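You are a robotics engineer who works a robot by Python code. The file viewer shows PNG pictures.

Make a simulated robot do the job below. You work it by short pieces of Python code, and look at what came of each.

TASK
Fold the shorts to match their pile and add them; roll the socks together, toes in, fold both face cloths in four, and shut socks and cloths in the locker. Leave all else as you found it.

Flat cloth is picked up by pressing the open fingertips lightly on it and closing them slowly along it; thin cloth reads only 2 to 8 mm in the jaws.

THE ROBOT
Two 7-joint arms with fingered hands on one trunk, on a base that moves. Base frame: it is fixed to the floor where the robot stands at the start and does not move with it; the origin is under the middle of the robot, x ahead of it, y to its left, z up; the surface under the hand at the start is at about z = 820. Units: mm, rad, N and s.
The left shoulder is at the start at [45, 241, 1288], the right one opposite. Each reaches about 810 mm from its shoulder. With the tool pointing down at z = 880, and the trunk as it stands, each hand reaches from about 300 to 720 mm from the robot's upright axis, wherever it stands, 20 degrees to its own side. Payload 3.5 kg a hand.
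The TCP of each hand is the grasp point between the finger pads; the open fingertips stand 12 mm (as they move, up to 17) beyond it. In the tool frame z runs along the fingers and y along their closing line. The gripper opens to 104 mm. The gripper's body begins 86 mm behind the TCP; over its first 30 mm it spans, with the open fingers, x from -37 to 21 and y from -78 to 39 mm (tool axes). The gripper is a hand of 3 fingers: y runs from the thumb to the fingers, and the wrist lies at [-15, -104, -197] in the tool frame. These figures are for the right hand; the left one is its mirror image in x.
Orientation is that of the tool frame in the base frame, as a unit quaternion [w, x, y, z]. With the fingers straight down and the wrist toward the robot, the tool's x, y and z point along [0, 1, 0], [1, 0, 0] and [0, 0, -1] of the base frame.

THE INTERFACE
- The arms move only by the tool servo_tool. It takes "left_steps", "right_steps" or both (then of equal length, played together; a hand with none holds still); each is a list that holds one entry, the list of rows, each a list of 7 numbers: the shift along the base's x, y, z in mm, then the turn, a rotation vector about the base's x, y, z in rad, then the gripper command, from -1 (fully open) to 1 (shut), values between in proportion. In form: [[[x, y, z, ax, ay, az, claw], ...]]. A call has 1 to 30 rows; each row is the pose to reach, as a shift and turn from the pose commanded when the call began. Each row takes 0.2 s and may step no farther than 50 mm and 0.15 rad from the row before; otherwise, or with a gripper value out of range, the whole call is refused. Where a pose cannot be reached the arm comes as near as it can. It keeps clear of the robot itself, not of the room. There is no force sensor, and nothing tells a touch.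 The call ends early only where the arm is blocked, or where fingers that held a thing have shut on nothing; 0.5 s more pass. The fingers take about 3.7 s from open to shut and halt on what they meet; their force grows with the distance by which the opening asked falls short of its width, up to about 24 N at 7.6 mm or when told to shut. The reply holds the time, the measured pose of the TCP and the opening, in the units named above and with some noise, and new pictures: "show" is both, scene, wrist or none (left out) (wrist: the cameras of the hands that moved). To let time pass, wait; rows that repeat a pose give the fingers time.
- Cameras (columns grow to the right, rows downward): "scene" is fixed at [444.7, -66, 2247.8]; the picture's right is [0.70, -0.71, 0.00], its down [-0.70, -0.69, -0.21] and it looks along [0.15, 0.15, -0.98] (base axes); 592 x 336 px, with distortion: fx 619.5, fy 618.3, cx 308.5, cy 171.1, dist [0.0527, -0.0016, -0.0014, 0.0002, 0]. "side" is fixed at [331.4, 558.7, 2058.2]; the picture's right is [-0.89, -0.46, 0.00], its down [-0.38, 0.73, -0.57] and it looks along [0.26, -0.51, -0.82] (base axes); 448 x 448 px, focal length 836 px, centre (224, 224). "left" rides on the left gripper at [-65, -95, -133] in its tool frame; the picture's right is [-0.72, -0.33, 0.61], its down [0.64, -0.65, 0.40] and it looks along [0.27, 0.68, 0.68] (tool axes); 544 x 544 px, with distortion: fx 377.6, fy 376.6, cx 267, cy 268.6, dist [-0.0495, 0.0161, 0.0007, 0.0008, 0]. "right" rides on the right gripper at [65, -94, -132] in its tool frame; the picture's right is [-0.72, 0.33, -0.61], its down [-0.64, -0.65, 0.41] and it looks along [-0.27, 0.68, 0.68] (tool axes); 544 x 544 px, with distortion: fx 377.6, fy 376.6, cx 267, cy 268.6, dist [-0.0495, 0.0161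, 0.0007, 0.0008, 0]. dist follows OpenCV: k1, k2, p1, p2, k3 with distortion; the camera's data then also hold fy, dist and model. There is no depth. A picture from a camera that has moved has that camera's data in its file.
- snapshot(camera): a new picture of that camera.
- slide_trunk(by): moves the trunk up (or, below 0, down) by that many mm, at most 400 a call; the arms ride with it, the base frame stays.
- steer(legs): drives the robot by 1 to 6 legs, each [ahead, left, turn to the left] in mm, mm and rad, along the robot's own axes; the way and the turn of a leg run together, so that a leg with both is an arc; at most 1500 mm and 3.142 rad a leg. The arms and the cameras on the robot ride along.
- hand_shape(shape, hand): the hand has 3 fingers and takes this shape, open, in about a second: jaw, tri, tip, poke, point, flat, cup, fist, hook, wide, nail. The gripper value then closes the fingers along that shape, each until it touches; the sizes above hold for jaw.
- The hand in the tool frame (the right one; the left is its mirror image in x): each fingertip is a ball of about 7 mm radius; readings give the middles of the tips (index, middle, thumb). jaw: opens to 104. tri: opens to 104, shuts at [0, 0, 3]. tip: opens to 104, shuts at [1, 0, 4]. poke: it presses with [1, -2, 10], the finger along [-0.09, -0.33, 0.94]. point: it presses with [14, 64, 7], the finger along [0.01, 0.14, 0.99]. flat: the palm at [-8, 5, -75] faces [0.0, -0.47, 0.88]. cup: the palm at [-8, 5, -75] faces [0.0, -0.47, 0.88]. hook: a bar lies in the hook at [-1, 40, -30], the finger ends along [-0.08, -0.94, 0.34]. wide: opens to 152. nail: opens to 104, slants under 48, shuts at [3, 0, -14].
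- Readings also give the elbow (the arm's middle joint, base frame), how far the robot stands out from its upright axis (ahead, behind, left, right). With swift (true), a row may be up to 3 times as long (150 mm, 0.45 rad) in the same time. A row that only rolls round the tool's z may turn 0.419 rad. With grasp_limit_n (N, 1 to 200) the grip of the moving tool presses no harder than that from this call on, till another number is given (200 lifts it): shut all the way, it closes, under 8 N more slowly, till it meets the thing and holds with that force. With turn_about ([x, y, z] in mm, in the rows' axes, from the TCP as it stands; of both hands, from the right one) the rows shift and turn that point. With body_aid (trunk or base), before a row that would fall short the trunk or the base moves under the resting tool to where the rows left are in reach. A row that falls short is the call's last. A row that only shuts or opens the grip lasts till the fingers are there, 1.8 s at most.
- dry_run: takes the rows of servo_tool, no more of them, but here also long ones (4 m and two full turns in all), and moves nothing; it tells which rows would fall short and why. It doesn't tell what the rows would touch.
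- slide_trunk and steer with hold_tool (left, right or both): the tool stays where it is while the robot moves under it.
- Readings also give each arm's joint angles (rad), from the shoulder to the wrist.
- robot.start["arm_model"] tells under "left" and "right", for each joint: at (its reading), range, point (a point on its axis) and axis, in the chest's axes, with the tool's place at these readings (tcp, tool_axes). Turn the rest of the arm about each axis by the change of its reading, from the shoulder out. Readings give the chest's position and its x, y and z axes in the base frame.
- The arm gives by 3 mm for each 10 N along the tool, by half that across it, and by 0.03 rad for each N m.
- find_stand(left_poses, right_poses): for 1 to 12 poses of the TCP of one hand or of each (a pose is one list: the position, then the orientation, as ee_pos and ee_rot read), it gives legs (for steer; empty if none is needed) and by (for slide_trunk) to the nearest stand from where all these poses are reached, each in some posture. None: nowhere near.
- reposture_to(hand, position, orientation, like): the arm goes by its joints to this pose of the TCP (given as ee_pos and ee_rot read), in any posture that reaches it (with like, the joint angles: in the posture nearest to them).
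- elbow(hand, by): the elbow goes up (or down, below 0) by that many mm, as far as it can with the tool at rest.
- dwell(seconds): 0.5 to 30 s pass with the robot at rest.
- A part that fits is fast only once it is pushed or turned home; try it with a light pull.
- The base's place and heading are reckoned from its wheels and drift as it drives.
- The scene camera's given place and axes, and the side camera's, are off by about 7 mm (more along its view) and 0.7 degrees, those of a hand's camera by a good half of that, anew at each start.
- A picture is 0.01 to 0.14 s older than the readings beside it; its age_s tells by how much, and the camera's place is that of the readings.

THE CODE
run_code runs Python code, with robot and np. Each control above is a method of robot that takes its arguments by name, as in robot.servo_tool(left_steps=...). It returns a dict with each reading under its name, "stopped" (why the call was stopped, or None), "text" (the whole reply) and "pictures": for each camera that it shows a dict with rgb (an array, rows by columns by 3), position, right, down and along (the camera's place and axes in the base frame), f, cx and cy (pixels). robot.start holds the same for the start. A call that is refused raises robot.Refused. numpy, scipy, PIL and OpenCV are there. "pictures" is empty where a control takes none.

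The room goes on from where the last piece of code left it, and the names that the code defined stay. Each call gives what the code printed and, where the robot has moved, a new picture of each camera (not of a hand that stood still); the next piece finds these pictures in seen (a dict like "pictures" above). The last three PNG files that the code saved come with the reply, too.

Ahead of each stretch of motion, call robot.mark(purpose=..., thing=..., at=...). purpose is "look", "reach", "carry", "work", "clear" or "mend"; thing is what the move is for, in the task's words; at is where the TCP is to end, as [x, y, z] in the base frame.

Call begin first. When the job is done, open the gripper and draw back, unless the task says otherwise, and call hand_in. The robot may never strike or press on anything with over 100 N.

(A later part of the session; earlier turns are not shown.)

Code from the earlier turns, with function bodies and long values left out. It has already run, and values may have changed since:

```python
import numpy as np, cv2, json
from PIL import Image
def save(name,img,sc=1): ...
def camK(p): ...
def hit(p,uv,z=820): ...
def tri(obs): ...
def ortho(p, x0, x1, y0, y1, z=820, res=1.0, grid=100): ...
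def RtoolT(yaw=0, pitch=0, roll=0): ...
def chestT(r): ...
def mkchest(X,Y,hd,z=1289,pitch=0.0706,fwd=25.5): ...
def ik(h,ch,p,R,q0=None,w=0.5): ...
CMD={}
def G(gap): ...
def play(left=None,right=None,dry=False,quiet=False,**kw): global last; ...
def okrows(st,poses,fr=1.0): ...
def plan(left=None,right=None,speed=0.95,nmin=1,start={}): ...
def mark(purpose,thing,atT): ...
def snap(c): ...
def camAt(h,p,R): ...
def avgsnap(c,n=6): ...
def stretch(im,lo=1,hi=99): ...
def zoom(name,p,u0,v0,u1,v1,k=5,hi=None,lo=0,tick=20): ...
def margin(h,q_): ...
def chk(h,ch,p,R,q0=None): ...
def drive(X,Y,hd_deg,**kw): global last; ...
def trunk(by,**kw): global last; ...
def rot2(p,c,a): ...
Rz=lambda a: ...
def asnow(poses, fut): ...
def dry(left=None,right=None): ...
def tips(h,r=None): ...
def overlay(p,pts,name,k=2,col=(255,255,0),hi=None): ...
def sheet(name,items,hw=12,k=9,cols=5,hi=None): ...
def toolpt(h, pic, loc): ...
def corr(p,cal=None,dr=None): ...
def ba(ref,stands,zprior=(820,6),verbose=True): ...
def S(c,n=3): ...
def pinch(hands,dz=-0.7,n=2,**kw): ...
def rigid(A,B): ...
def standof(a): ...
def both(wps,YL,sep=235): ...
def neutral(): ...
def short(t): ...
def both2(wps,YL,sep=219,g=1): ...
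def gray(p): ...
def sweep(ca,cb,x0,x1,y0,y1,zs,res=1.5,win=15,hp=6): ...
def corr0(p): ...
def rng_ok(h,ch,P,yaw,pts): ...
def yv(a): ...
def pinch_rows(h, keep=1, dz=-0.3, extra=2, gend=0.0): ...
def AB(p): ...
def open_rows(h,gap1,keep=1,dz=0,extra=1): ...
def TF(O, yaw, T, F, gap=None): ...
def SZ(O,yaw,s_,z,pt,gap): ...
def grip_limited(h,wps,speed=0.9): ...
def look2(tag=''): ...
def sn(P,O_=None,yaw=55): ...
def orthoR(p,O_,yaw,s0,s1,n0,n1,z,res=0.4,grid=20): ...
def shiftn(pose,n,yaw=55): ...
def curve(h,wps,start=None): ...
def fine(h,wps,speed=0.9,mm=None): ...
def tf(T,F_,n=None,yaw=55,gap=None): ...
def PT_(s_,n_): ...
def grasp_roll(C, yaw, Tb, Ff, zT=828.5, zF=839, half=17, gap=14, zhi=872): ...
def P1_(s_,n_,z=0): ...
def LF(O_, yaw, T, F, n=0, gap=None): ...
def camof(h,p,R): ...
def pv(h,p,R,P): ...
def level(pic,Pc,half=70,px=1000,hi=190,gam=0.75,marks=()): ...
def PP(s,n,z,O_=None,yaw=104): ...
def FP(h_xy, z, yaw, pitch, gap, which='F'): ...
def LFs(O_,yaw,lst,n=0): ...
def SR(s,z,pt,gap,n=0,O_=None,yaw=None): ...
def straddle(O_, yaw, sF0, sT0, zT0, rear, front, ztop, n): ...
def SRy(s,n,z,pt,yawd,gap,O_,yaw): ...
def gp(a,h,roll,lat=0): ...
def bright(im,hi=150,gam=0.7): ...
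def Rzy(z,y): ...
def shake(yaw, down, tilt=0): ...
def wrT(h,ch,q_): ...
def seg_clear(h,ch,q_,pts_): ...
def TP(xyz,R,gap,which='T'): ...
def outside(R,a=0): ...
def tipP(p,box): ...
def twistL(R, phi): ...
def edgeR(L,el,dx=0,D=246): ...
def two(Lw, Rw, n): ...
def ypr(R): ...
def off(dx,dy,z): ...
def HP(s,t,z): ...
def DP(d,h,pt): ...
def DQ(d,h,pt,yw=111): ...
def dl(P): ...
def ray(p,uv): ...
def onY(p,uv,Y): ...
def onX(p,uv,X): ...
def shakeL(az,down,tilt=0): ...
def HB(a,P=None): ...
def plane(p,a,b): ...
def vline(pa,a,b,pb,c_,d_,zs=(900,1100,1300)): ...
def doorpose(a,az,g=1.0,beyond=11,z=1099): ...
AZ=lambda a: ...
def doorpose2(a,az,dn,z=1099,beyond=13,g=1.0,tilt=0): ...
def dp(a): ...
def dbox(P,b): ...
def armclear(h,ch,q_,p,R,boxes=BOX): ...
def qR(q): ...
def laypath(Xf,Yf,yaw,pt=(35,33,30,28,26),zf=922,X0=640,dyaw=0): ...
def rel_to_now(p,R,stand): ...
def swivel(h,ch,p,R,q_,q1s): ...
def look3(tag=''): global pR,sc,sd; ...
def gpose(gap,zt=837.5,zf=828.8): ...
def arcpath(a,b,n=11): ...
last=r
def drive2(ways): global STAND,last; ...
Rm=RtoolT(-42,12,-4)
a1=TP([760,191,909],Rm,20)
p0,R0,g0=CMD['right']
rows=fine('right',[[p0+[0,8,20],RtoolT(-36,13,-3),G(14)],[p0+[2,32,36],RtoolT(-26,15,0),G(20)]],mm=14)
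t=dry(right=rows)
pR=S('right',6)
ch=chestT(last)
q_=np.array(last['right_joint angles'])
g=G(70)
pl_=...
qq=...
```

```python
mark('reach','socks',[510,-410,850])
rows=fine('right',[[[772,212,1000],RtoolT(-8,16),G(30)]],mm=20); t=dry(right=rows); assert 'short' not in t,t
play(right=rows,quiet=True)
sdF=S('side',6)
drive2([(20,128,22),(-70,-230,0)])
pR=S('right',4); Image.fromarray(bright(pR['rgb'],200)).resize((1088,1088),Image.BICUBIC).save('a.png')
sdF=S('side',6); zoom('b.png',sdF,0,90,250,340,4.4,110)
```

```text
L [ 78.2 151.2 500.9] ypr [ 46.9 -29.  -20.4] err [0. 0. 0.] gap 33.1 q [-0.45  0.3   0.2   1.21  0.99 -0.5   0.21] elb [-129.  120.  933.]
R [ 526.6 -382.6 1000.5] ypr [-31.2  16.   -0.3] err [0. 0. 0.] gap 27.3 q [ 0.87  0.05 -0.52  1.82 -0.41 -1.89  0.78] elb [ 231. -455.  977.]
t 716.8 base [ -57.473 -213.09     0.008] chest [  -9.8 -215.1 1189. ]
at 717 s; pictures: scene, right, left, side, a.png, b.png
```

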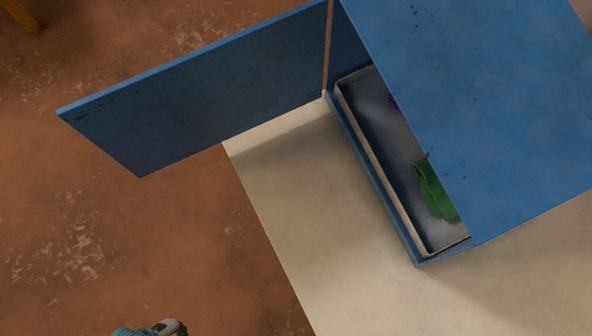

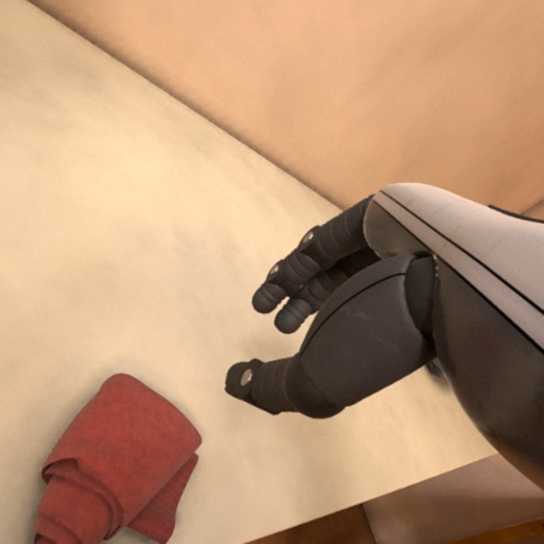

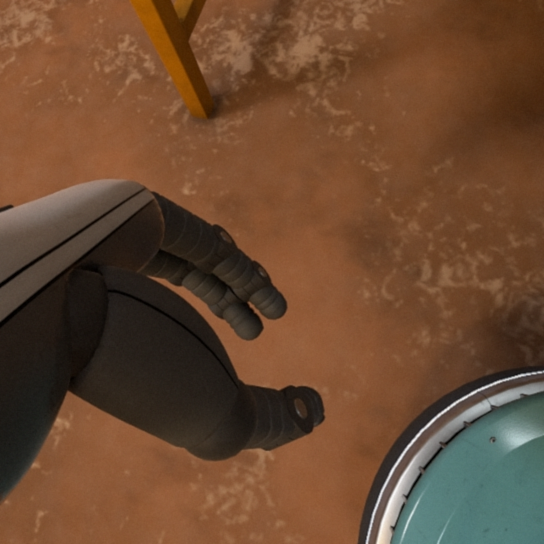

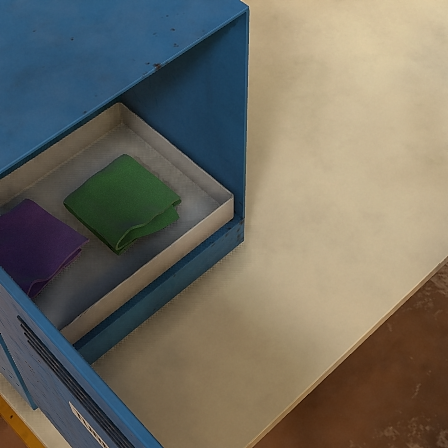

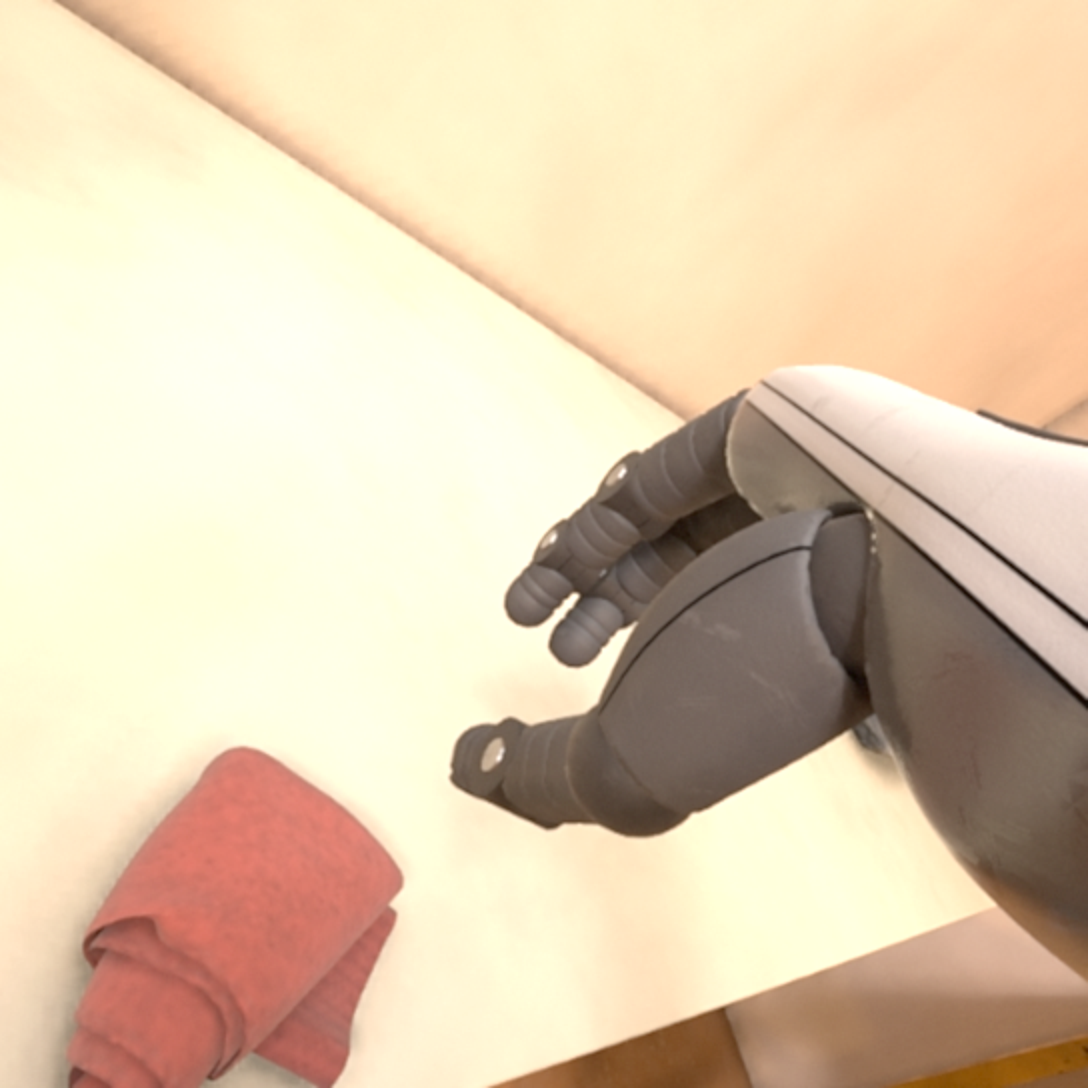

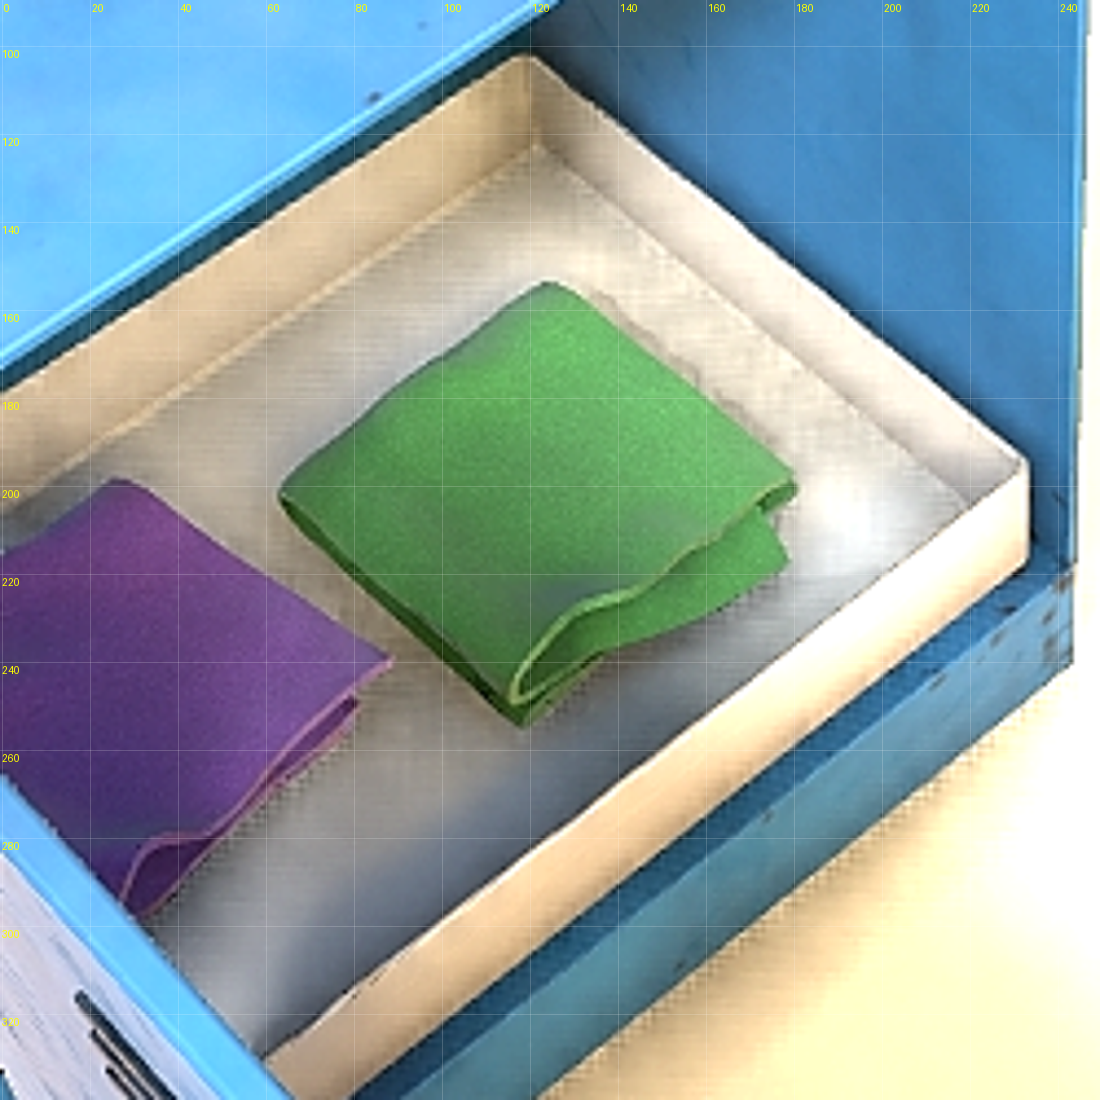

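```python
pS1=pR
save('a.png',bright(ortho(pR,420,620,-520,-300,848,0.2,20),170))
for n,uv,z in [('tail a',(197,455),826),('tail b',(166,543),826),('tail root',(127,527),826),('wide L',(120,374),855),('wide R',(201,440),855),('edge L',(43,472),850),('edge R',(121,522),850)]: print(n,hit(pR,uv,z).round())
print('table edge',hit(pR,(250,541),821).round(),hit(pR,(495,455),821).round())
```

```text
tail a [ 528. -475.  826.]
tail b [ 470. -438.  826.]
tail root [ 484. -409.  826.]
wide L [ 579. -393.  855.]
wide R [ 531. -458.  855.]
edge L [ 516. -346.  850.]
edge R [ 485. -393.  850.]
table edge [ 458. -520.  821.] [  482. -1317.   821.]
at 717 s; pictures: a.png
```

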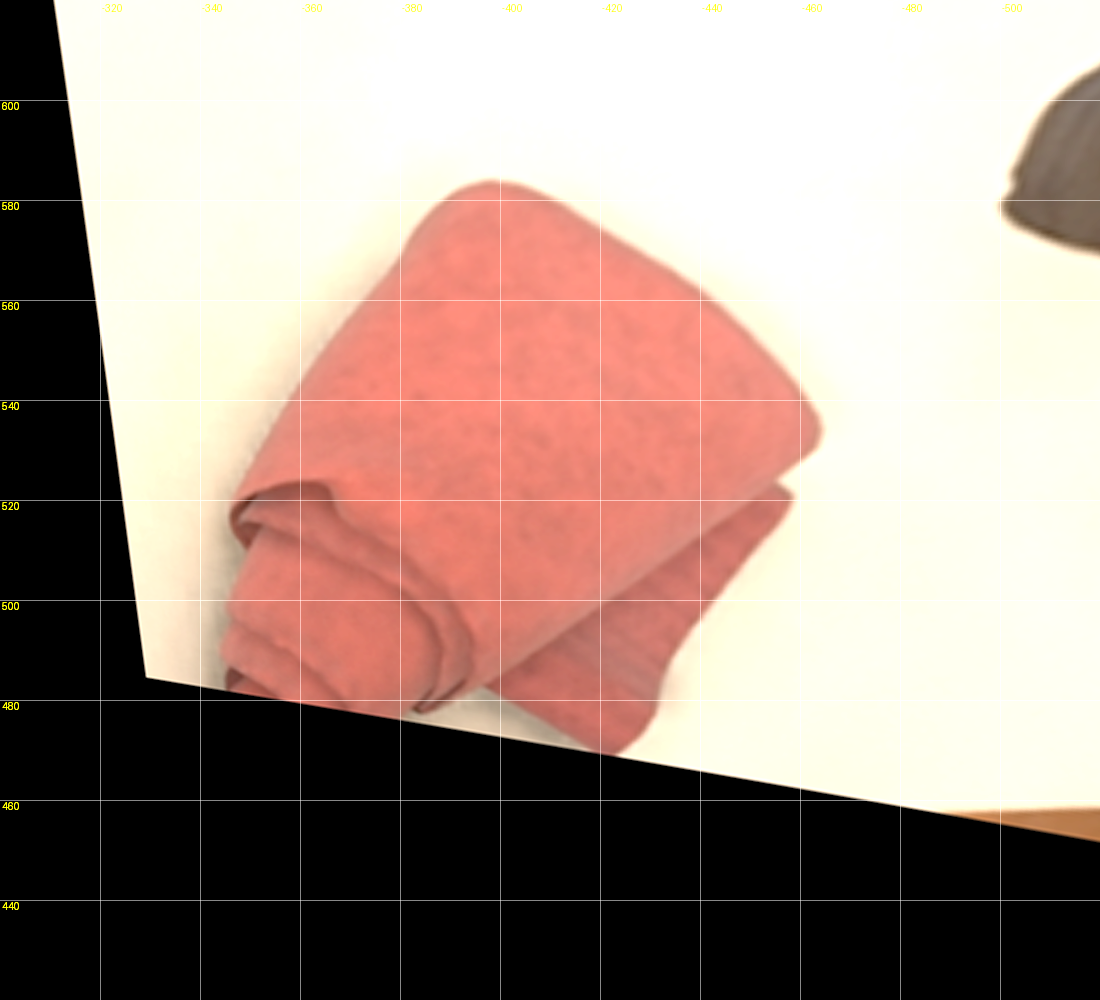

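```python
YS=50; vS=np.array([np.cos(np.radians(YS)),np.sin(np.radians(YS)),0]); uS=np.array([vS[1],-vS[0],0]); GSK=np.array([519,-386,0.])
pre=[GSK+12*vS+[0,0,925],RtoolT(YS,-20),G(58)]
pl_=plan(right=[[[528,-380,975],RtoolT(15,0),G(45)],pre],nmin=12)
gr=[GSK+12*vS+[0,0,845],RtoolT(YS,-28),G(58)]
t=dry(right=pl_['right']+plan(right=[gr],start={'right':pre},nmin=4)['right']); print(len(pl_['right']),t); assert 'short' not in t
play(**pl_)
pR=S('right',4); Image.fromarray(bright(pR['rgb'],200)).resize((1088,1088),Image.BICUBIC).save('a.png')
save('b.png',bright(ortho(pR,420,620,-500,-280,848,0.2,20),190))
```

```text
14 every row is in reach
L [ 78.1 150.8 500.7] ypr [ 46.9 -29.  -20.4] err [-0.1 -0.3 -0.2] gap 33.1 q [-0.45  0.3   0.2   1.2   0.99 -0.5   0.21] elb [-129.  119.  933.]
R [ 526.5 -377.4  925.2] ypr [ 49.9 -20.    0.1] err [-0.2 -0.6  0.2] gap 57.3 q [ 1.14  0.22 -0.53  1.2   0.76 -1.74 -0.39] elb [ 275. -508. 1047.]
t 720.3 base [ -57.657 -213.472    0.008] chest [  -9.8 -215.2 1189.2]
at 720 s; pictures: scene, right, side, a.png, b.png
```

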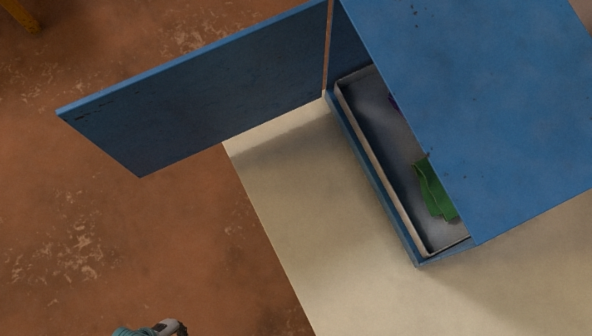

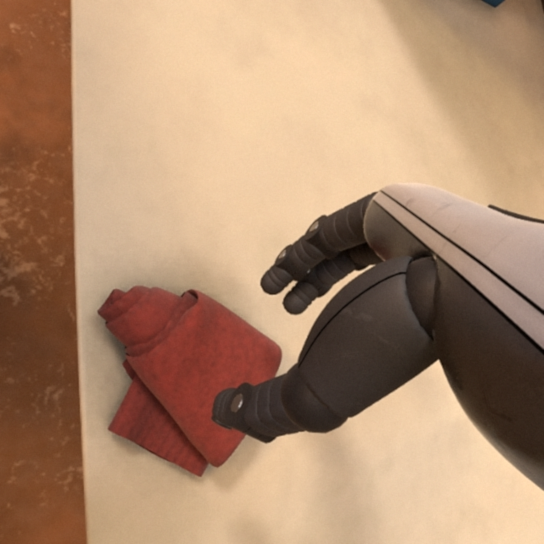

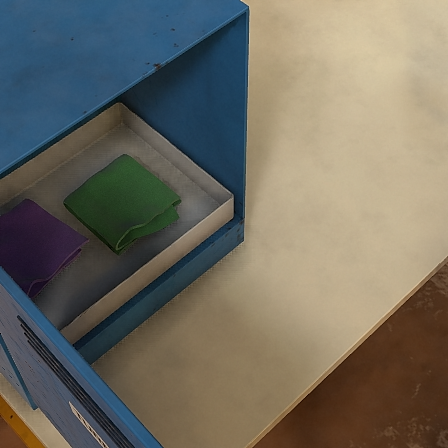

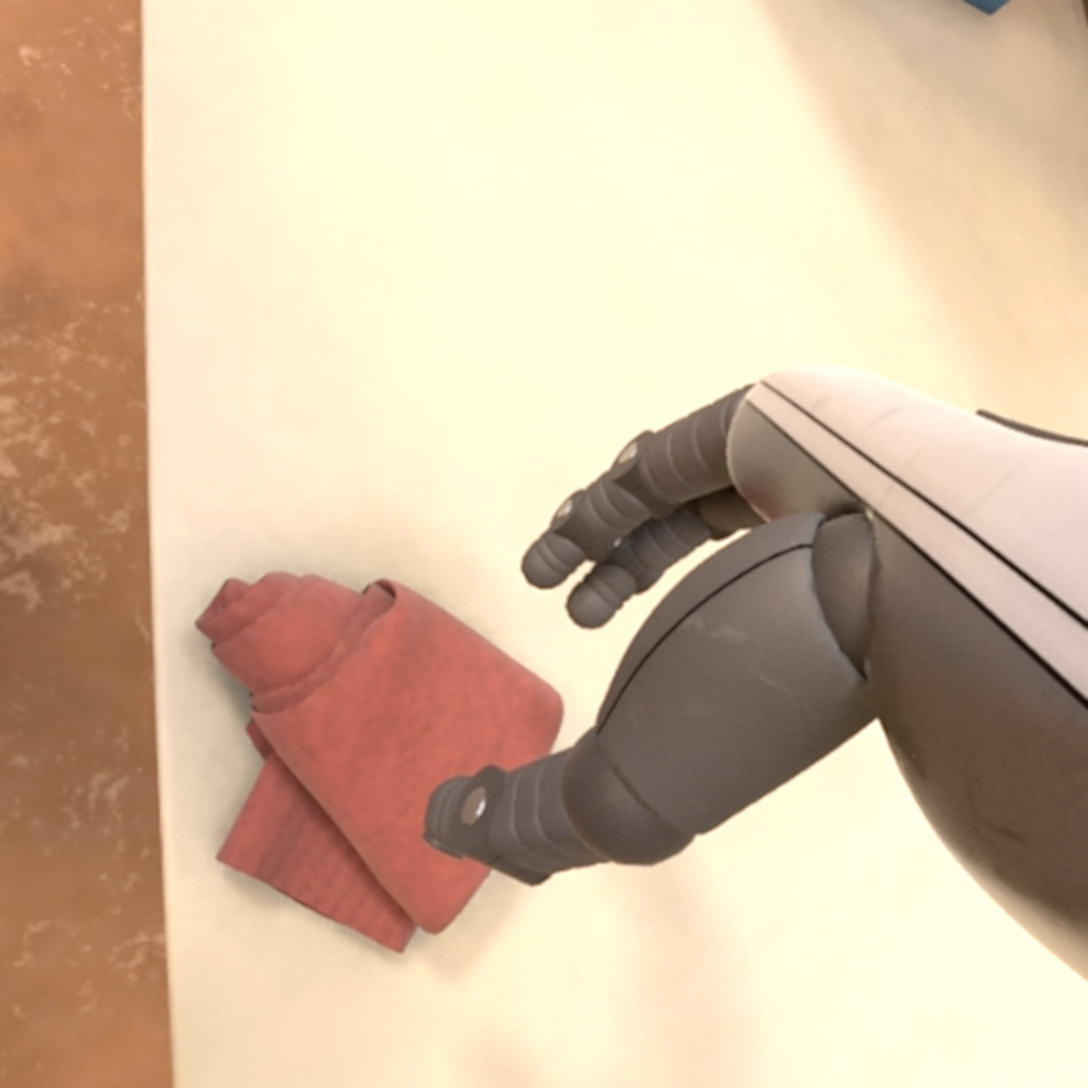

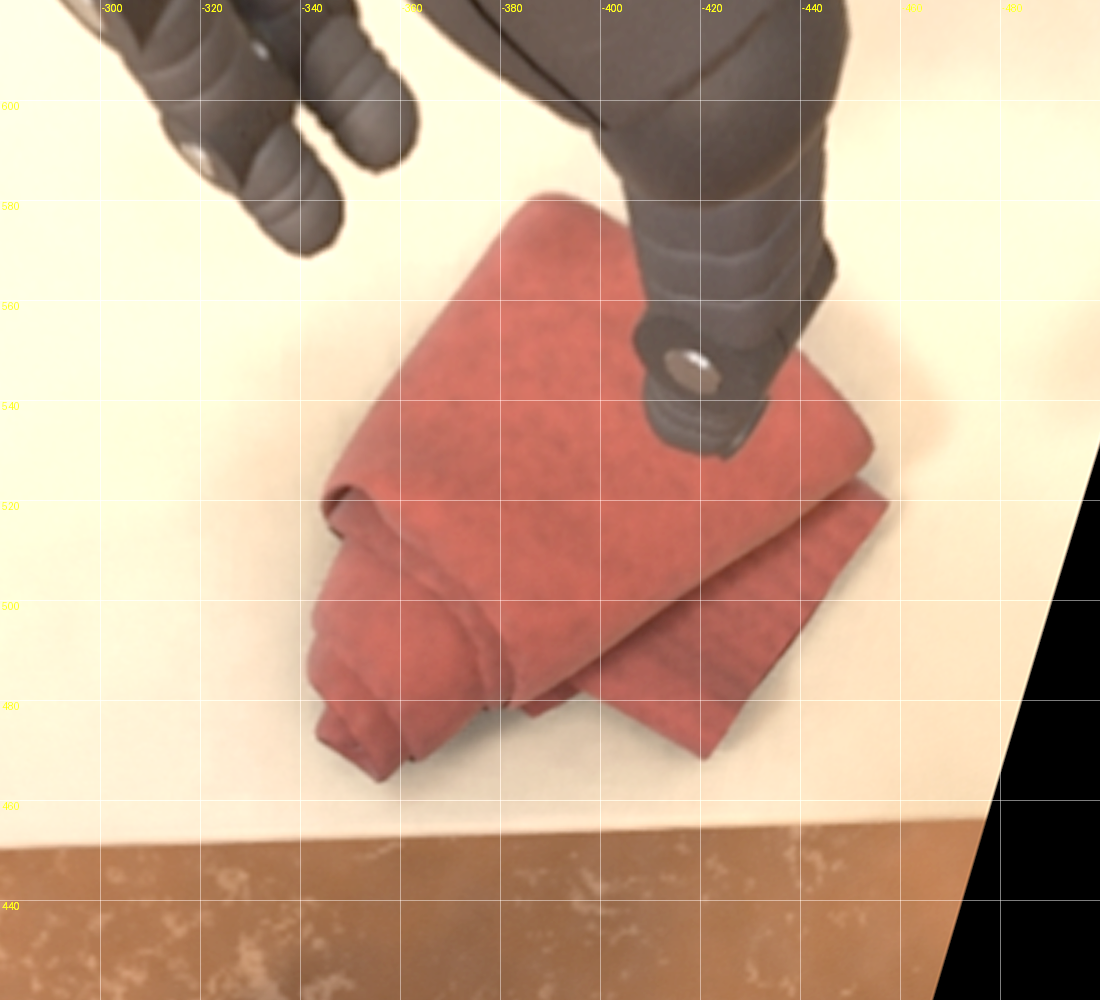

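```python
pS2=pR
for n,a,b in [('tail far',(197,455),(201,475)),('tail near',(166,543),(109,429)),('wide R',(201,440),(218,465)),('wide L',(120,374),(280,350)),('edge L',(42,473),(190,291)),('kink',(77,459),(198,297))]:
    print(n,tri([(pS1,a),(pS2,b)]))
zoom('a.png',pS2,85,270,300,490,5,170); zoom('b.png',pS1,20,360,220,544,5,170)
print(camK(pS1)[3].round(),camK(pS2)[3].round())
```

```text
tail far (array([ 520.52342721, -457.02799427,  848.90924517]), [0.8, 0.8])
tail near (array([ 468.45024386, -419.9511029 ,  853.85409903]), [0.1, 0.1])
wide R (array([ 524.70222712, -446.17844355,  869.722058  ]), [1.2, 1.2])
wide L (array([ 572.50482815, -386.83659519,  865.33377315]), [1.3, 1.3])
edge L (array([ 516.39519464, -345.55601418,  851.03484162]), [1.0, 1.0])
kink (array([ 513.14584558, -352.1004968 ,  881.58893279]), [0.4, 0.4])
[ 452. -261. 1101.] [ 449. -369. 1082.]
at 720 s; pictures: a.png, b.png
```

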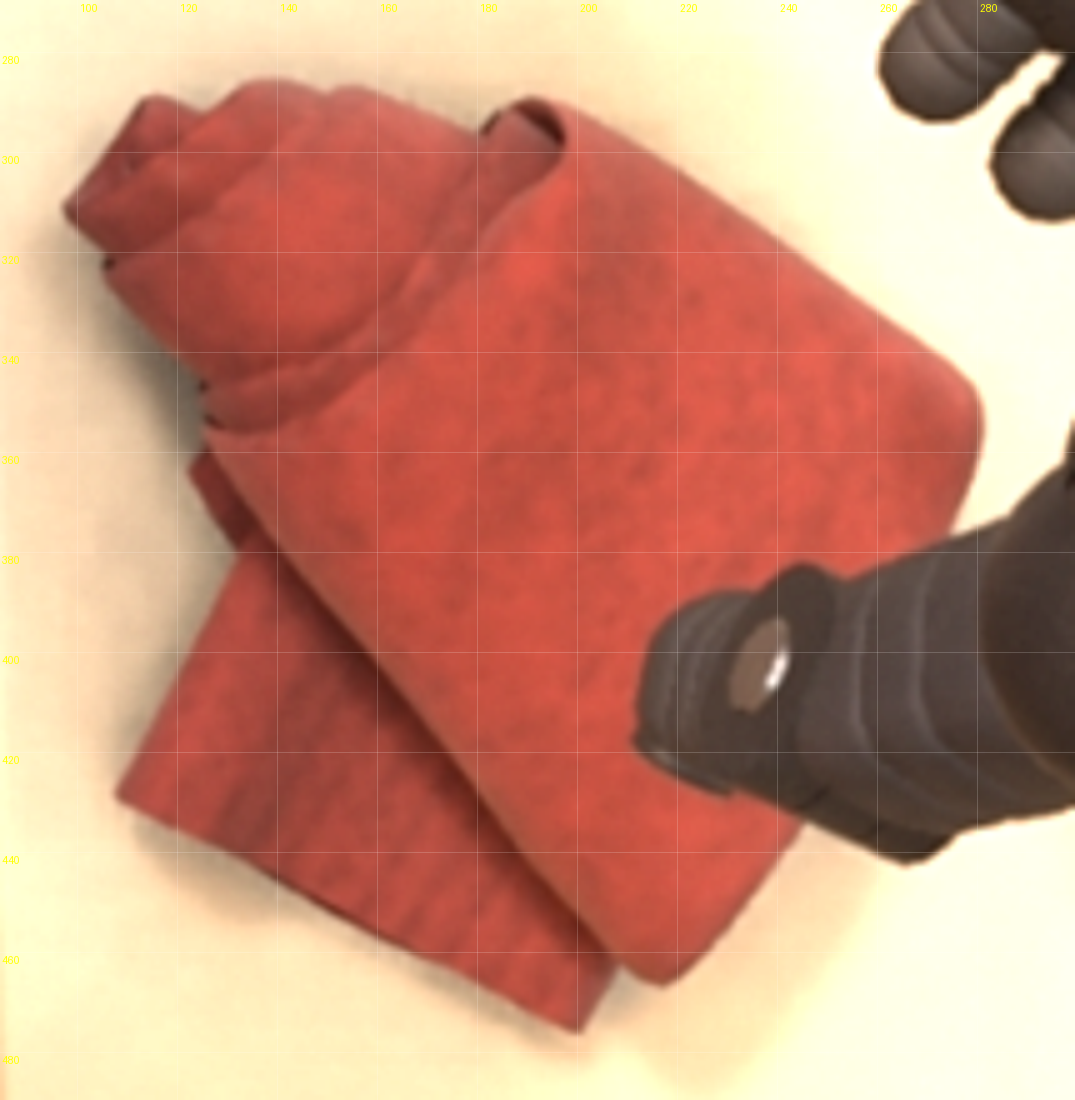

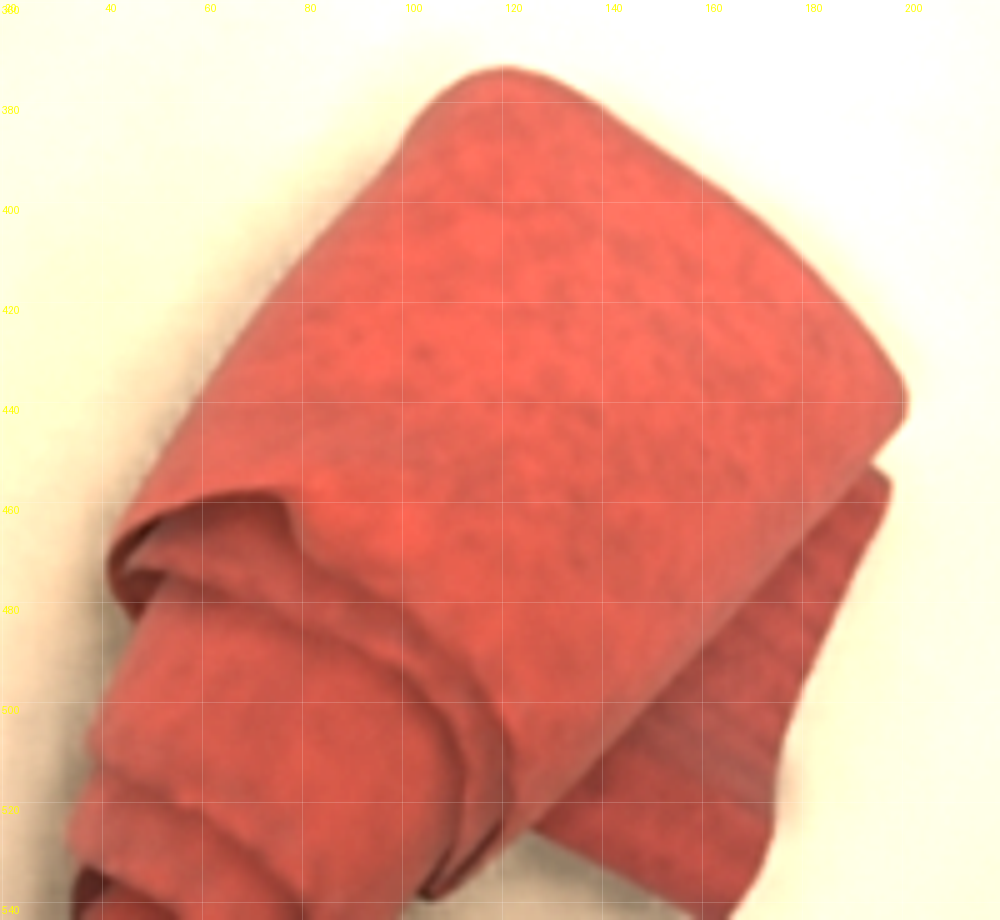

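```python
GSK=np.array([516,-383,0.])
def sockpose(vt,zt,vf,zf):
    T_=GSK+vt*vS+[0,0,zt]; d=np.hypot(vf-vt,zf-zt); pt=np.degrees(np.arctan2(zf-zt,vf-vt))
    return TP(T_,RtoolT(YS,pt),d-15,'T')
a0=sockpose(-20,853,48,831)
print(ypr(a0[1]),52*(1-a0[2]))
rows=fine('right',[[a0[0]+[0,0,35],a0[1],a0[2]],list(a0)],mm=14)
cl=[sockpose(-20+2*s,853-3*s,48-39*s,831-0.5*s) for s in np.linspace(0,1,10)[1:]]
assert okrows(list(rows[-1]),cl,0.98)
t=dry(right=rows+cl); assert 'short' not in t,t
play(right=rows); print(tips('right').round(1))
play(right=cl+[cl[-1]]); print(tips('right').round(1))
pR=S('right',4); Image.fromarray(bright(pR['rgb'],190)).resize((1088,1088),Image.BICUBIC).save('a.png')
```

```text
[ 50.         -17.92791976   0.        ] 56.47027354082255
L [ 78.1 150.9 500.7] ypr [ 46.9 -29.  -20.4] err [-0.1 -0.3 -0.2] gap 33.1 q [-0.45  0.3   0.2   1.2   0.99 -0.5   0.21] elb [-129.  119.  933.]
R [ 525.9 -372.1  844.6] ypr [ 49.9 -17.9   0.1] err [ 0.2 -0.7  0.2] gap 57.3 q [ 1.01  0.22 -0.55  1.15  0.72 -1.54 -0.44] elb [ 255. -506. 1013.]
t 722.1 base [ -57.657 -213.472    0.008] chest [  -9.9 -215.2 1189.2]
[[ 541.1 -344.2  830.4]
 [ 554.7 -355.2  829.7]
 [ 503.  -399.4  853.4]]
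L [ 78.1 150.9 500.7] ypr [ 46.9 -29.  -20.4] err [-0.1 -0.3 -0.2] gap 33.1 q [-0.45  0.3   0.2   1.2   0.99 -0.5   0.21] elb [-129.  119.  933.]
R [ 514.4 -384.9  843. ] ypr [ 49.7 -35.7  -0. ] err [0.1 0.2 0.8] gap 18.3 q [ 1.18  0.1  -0.68  0.83  0.63 -1.68 -0.46] elb [ 282. -467. 1052.]
t 724.8 base [ -57.657 -213.472    0.008] chest [ -10.  -215.  1189.2]
[[ 516.3 -372.9  830.5]
 [ 529.3 -383.8  832.3]
 [ 503.4 -395.4  849.2]]
at 725 s; pictures: scene, right, side, a.png
```

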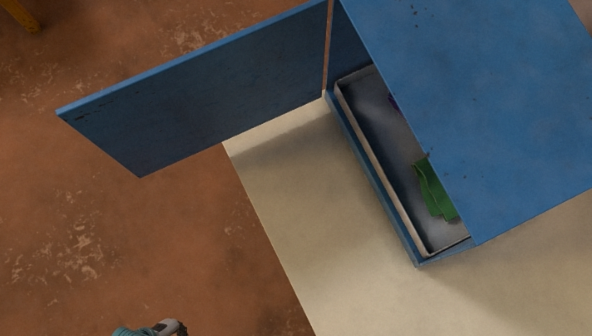

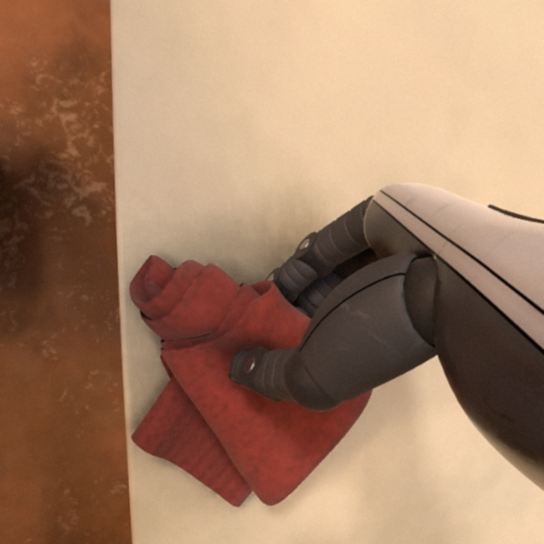

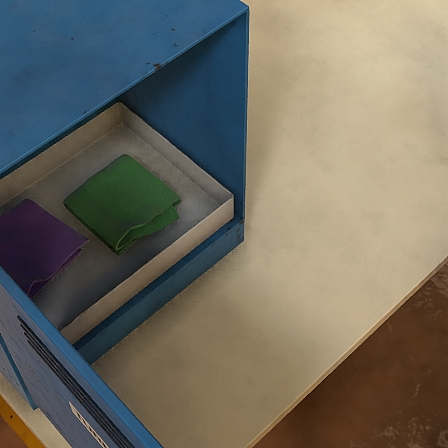

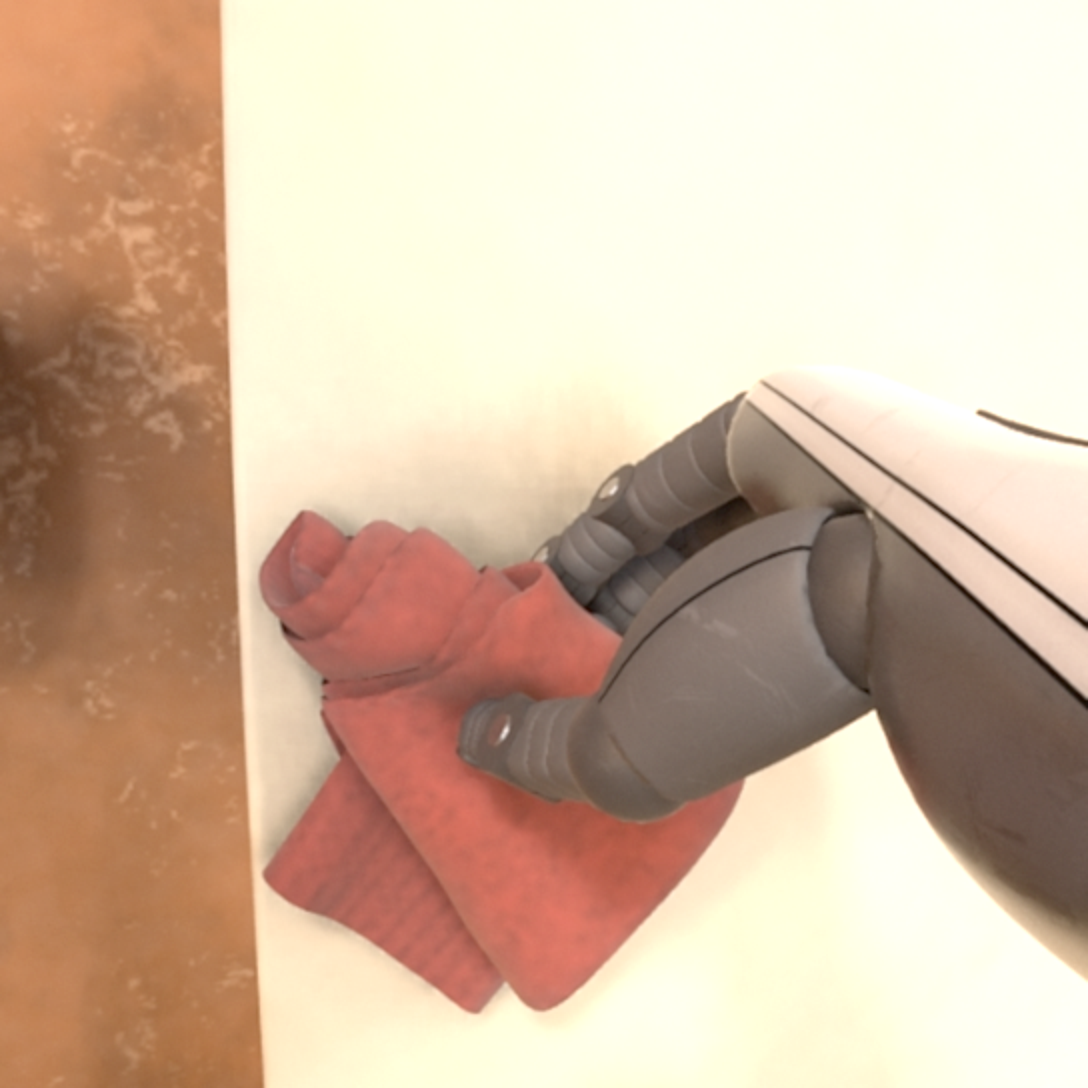

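```python
p0,R0,g0=CMD['right']
rows=[(p0+[0,0,0.5],R0,G(13)),(p0+[0,0,1],R0,G(8)),(p0+[0,0,1],R0,G(8)),(p0+[0,0,1],R0,G(8))]
play(right=rows)
mark('carry','socks',[768,385,925])
p0,R0,g0=CMD['right']
rows=fine('right',[[p0+[0,0,25],RtoolT(YS,-33),g0],[p0+[10,5,70],RtoolT(YS-4,-24),g0]],mm=12)
play(right=rows)
pR=S('right',4); Image.fromarray(bright(pR['rgb'],190)).resize((1088,1088),Image.BICUBIC).save('a.png')
```

```text
L [ 78.1 150.9 500.8] ypr [ 46.9 -29.  -20.4] err [-0.1 -0.3 -0.1] gap 33.1 q [-0.45  0.3   0.2   1.2   0.99 -0.5   0.21] elb [-129.  119.  933.]
R [ 514.3 -385.1  843.6] ypr [ 49.8 -35.6  -0.1] err [ 0.  -0.   0.4] gap 12.1 q [ 1.18  0.1  -0.68  0.83  0.64 -1.68 -0.46] elb [ 283. -468. 1052.]
t 726.5 base [ -57.657 -213.472    0.008] chest [ -10.  -215.1 1189.2]
L [ 78.1 150.9 500.8] ypr [ 46.9 -29.  -20.4] err [-0.1 -0.3 -0.1] gap 33.1 q [-0.45  0.3   0.2   1.2   0.99 -0.5   0.21] elb [-129.  119.  933.]
R [ 524.2 -380.5  912.9] ypr [ 45.9 -24.2  -0.1] err [-0.1 -0.4 -0.3] gap 9.8 q [ 1.17  0.23 -0.62  1.14  0.76 -1.74 -0.31] elb [ 279. -506. 1054.]
t 728.8 base [ -57.657 -213.472    0.008] chest [  -9.9 -215.2 1189.4]
at 730 s; pictures: scene, right, side, a.png
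```

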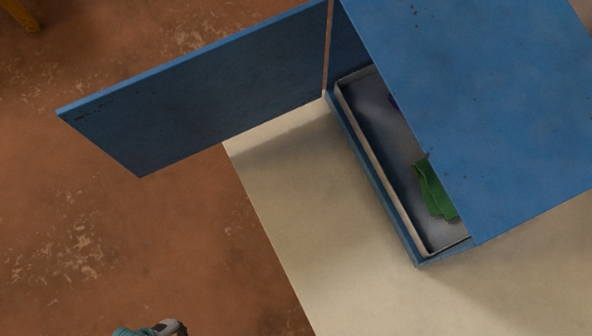

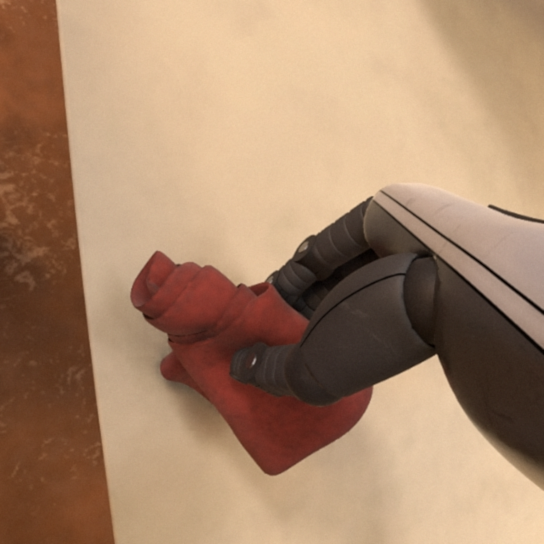

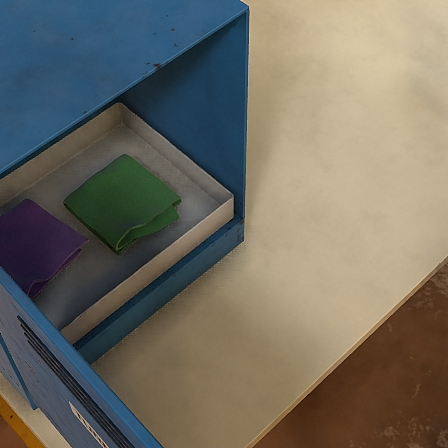

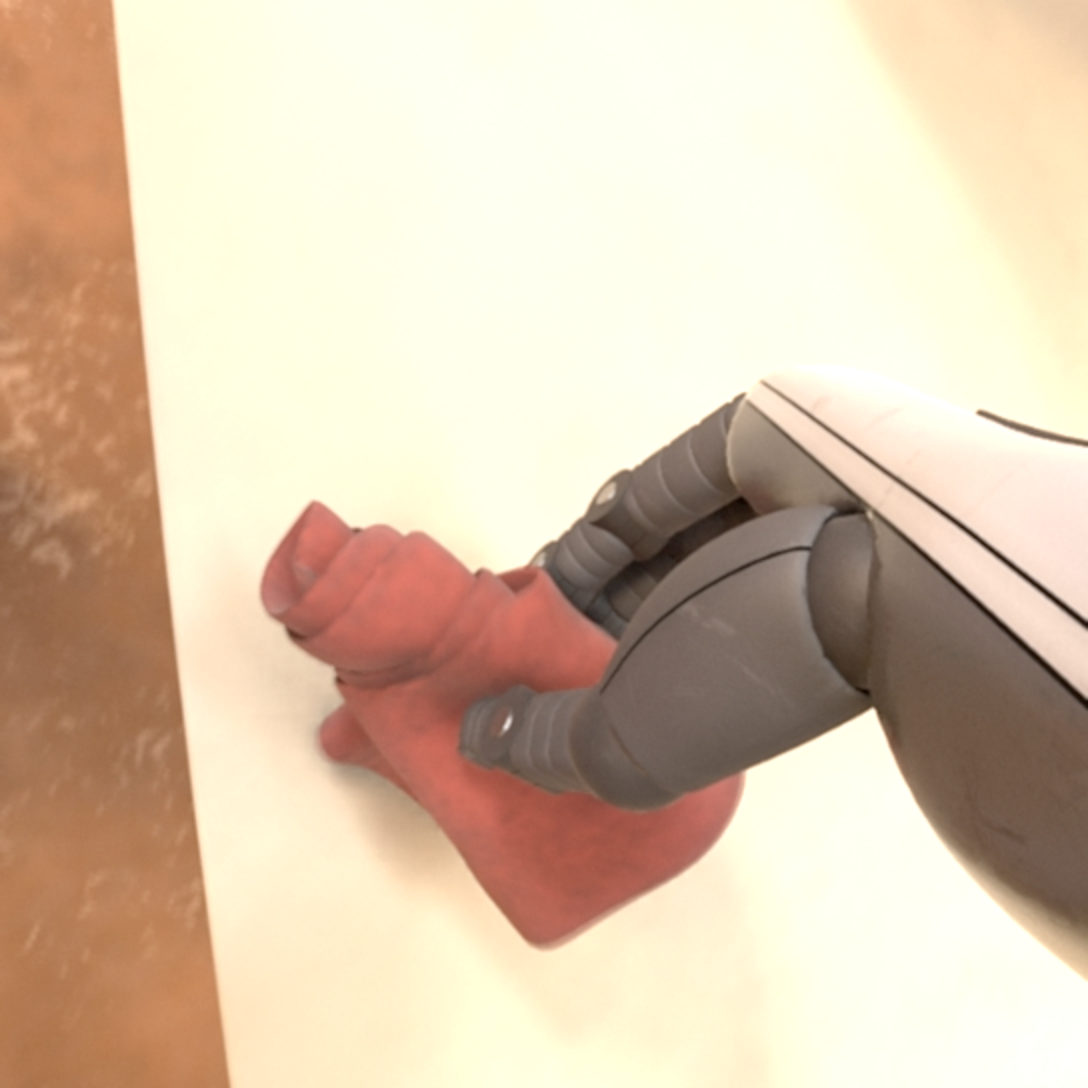

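```python
q_=np.array(last['right_joint angles'])
path=[([735,375,1010],5,-18),([750,375,975],3,-16),([768,375,940],0,-10),([768,375,925],0,0)]
for stand in [(185,150,25),(170,165,26),(200,150,24),(150,180,28)]:
    ch_=mkchest(stand[0],stand[1],np.radians(stand[2]),1188,0.142,52); print(stand)
    for seed in ([1.1,0.0,-0.8,1.2,0.0,-1.8,1.0],[1.6,0.2,-1.6,1.2,0.5,-1.7,1.5]):
        qq=np.array(seed)
        for p,yaw,pt in path:
            R=RtoolT(yaw,pt); p=np.array(p,float); qq,e=ik('right',ch_,p,R,qq)
            print('   ',p,round(e),round(margin('right',qq),2),qq.round(2),*armclear('right',ch_,qq,p,R))
```

```text
(185, 150, 25)
    [ 735.  375. 1010.] 0 0.04 [ 1.33 -0.16 -0.57  1.08  0.25 -1.96  0.91] [(39, 'cam', 'door'), (57, 'fore', 'ceil')] [ 582.  139. 1098.] [ 698.  357. 1230.]
    [750. 375. 975.] 0 0.14 [ 1.28 -0.14 -0.6   1.06  0.22 -1.87  0.93] [(38, 'cam', 'door'), (61, 'cam', 'Lwall')] [ 579.  134. 1082.] [ 705.  358. 1193.]
    [768. 375. 940.] 0 0.25 [ 1.21 -0.12 -0.66  1.06  0.13 -1.76  1.  ] [(34, 'thumb', 'rim'), (36, 'cam', 'door')] [ 574.  127. 1062.] [ 699.  360. 1152.]
    [768. 375. 925.] 0 0.29 [ 1.11 -0.09 -0.76  1.22  0.   -1.72  1.08] [(10, 'thumb', 'rim'), (28, 'palm', 'rim')] [ 567.  113. 1034.] [ 664.  360. 1122.]
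    [ 735.  375. 1010.] 0 0.28 [ 1.62  0.07 -1.22  1.08  1.   -1.73  1.24] [(18, 'up', 'Rwall'), (29, 'fore', 'Rwall')] [ 624.   94. 1167.] [ 698.  357. 1230.]
    [750. 375. 975.] 0 0.35 [ 1.57  0.08 -1.26  1.06  0.94 -1.65  1.27] [(19, 'up', 'Rwall'), (29, 'fore', 'Rwall')] [ 623.   94. 1150.] [ 705.  358. 1193.]
    [768. 375. 940.] 0 0.43 [ 1.52  0.08 -1.33  1.06  0.82 -1.58  1.36] [(21, 'up', 'Rwall'), (31, 'fore', 'Rwall')] [ 620.   92. 1133.] [ 699.  360. 1152.]
    [768. 375. 925.] 0 0.44 [ 1.48  0.11 -1.41  1.22  0.66 -1.57  1.51] [(10, 'thumb', 'rim'), (19, 'up', 'Rwall')] [ 622.   83. 1119.] [ 664.  360. 1122.]
(170, 165, 26)
    [ 735.  375. 1010.] 0 0.03 [ 1.32 -0.09 -0.55  1.13  0.27 -1.98  0.88] [(39, 'cam', 'door'), (57, 'fore', 'ceil')] [ 578.  144. 1093.] [ 698.  357. 1230.]
    [750. 375. 975.] 0 0.13 [ 1.26 -0.08 -0.58  1.1   0.23 -1.88  0.91] [(38, 'cam', 'door'), (61, 'cam', 'Lwall')] [ 575.  139. 1077.] [ 705.  358. 1193.]
    [768. 375. 940.] 0 0.24 [ 1.2  -0.06 -0.63  1.11  0.14 -1.77  0.98] [(34, 'thumb', 'rim'), (36, 'cam', 'door')] [ 569.  131. 1057.] [ 699.  360. 1152.]
    [768. 375. 925.] 0 0.29 [ 1.1  -0.02 -0.73  1.26  0.02 -1.72  1.06] [(10, 'thumb', 'rim'), (28, 'palm', 'rim')] [ 561.  117. 1029.] [ 664.  360. 1122.]
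    [ 735.  375. 1010.] 0 0.28 [ 1.62  0.15 -1.22  1.13  1.01 -1.73  1.23] [(22, 'up', 'Rwall'), (33, 'fore', 'Rwall')] [ 619.   96. 1166.] [ 698.  357. 1230.]
    [750. 375. 975.] 0 0.36 [ 1.56  0.15 -1.26  1.1   0.95 -1.65  1.25] [(23, 'up', 'Rwall'), (33, 'fore', 'Rwall')] [ 618.   95. 1149.] [ 705.  358. 1193.]
    [768. 375. 940.] 0 0.44 [ 1.51  0.16 -1.32  1.11  0.83 -1.57  1.34] [(25, 'up', 'Rwall'), (34, 'thumb', 'rim')] [ 616.   94. 1132.] [ 699.  360. 1152.]
    [768. 375. 925.] 0 0.44 [ 1.47  0.19 -1.4   1.26  0.66 -1.56  1.49] [(10, 'thumb', 'rim'), (24, 'up', 'Rwall')] [ 617.   84. 1118.] [ 664.  360. 1122.]
(200, 150, 24)
    [ 735.  375. 1010.] 0 0.03 [ 1.34 -0.15 -0.66  1.13  0.35 -1.98  0.98] [(39, 'cam', 'door'), (52, 'up', 'Rwall')] [ 598.  131. 1099.] [ 698.  357. 1230.]
    [750. 375. 975.] 0 0.12 [ 1.29 -0.13 -0.69  1.1   0.31 -1.89  1.01] [(38, 'cam', 'door'), (52, 'up', 'Rwall')] [ 596.  125. 1083.] [ 705.  358. 1193.]
    [768. 375. 940.] 0 0.23 [ 1.22 -0.11 -0.75  1.11  0.21 -1.78  1.08] [(34, 'thumb', 'rim'), (36, 'cam', 'door')] [ 591.  118. 1063.] [ 699.  360. 1152.]
    [768. 375. 925.] 0 0.26 [ 1.14 -0.07 -0.86  1.25  0.08 -1.74  1.16] [(10, 'thumb', 'rim'), (28, 'palm', 'rim')] [ 585.  105. 1038.] [ 664.  360. 1122.]
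    [ 735.  375. 1010.] 0 0.26 [ 1.61  0.06 -1.22  1.13  1.   -1.75  1.28] [(6, 'up', 'Rwall'), (18, 'fore', 'Rwall')] [ 635.   92. 1165.] [ 698.  357. 1230.]
    [750. 375. 975.] 0 0.33 [ 1.56  0.06 -1.26  1.1   0.94 -1.67  1.31] [(7, 'up', 'Rwall'), (18, 'fore', 'Rwall')] [ 634.   91. 1148.] [ 705.  358. 1193.]
    [768. 375. 940.] 0 0.41 [ 1.51  0.06 -1.33  1.11  0.82 -1.6   1.39] [(9, 'up', 'Rwall'), (20, 'fore', 'Rwall')] [ 632.   89. 1131.] [ 699.  360. 1152.]
    [768. 375. 925.] 0 0.41 [ 1.48  0.09 -1.42  1.25  0.66 -1.6   1.54] [(9, 'up', 'Rwall'), (10, 'thumb', 'rim')] [ 632.   82. 1118.] [ 664.  360. 1122.]
(150, 180, 28)
    [ 735.  375. 1010.] 0 0.03 [ 1.32  0.01 -0.55  1.16  0.33 -1.98  0.87] [(39, 'cam', 'door'), (57, 'fore', 'ceil')] [ 575.  147. 1091.] [ 698.  357. 1230.]
    [750. 375. 975.] 0 0.13 [ 1.26  0.02 -0.58  1.14  0.29 -1.88  0.9 ] [(38, 'cam', 'door'), (61, 'cam', 'Lwall')] [ 572.  141. 1076.] [ 705.  358. 1193.]
    [768. 375. 940.] 0 0.24 [ 1.19  0.04 -0.63  1.15  0.2  -1.76  0.97] [(34, 'thumb', 'rim'), (36, 'cam', 'door')] [ 566.  134. 1056.] [ 699.  360. 1152.]
    [768. 375. 925.] 0 0.29 [ 1.1   0.08 -0.72  1.3   0.07 -1.71  1.05] [(10, 'thumb', 'rim'), (28, 'palm', 'rim')] [ 558.  118. 1029.] [ 664.  360. 1122.]
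    [ 735.  375. 1010.] 0 0.29 [ 1.61  0.25 -1.22  1.16  1.03 -1.72  1.2 ] [(29, 'up', 'Rwall'), (39, 'cam', 'door')] [ 613.   98. 1165.] [ 698.  357. 1230.]
    [750. 375. 975.] 0 0.37 [ 1.56  0.25 -1.25  1.14  0.97 -1.64  1.23] [(30, 'up', 'Rwall'), (38, 'cam', 'door')] [ 611.   98. 1149.] [ 705.  358. 1193.]
    [768. 375. 940.] 0 0.45 [ 1.51  0.26 -1.31  1.15  0.85 -1.56  1.32] [(32, 'up', 'Rwall'), (34, 'thumb', 'rim')] [ 609.   96. 1131.] [ 699.  360. 1152.]
    [768. 375. 925.] 0 0.46 [ 1.47  0.29 -1.39  1.3   0.67 -1.55  1.47] [(10, 'thumb', 'rim'), (28, 'palm', 'rim')] [ 610.   85. 1118.] [ 664.  360. 1122.]
at 730 s; pictures: none, as the robot has not moved
```

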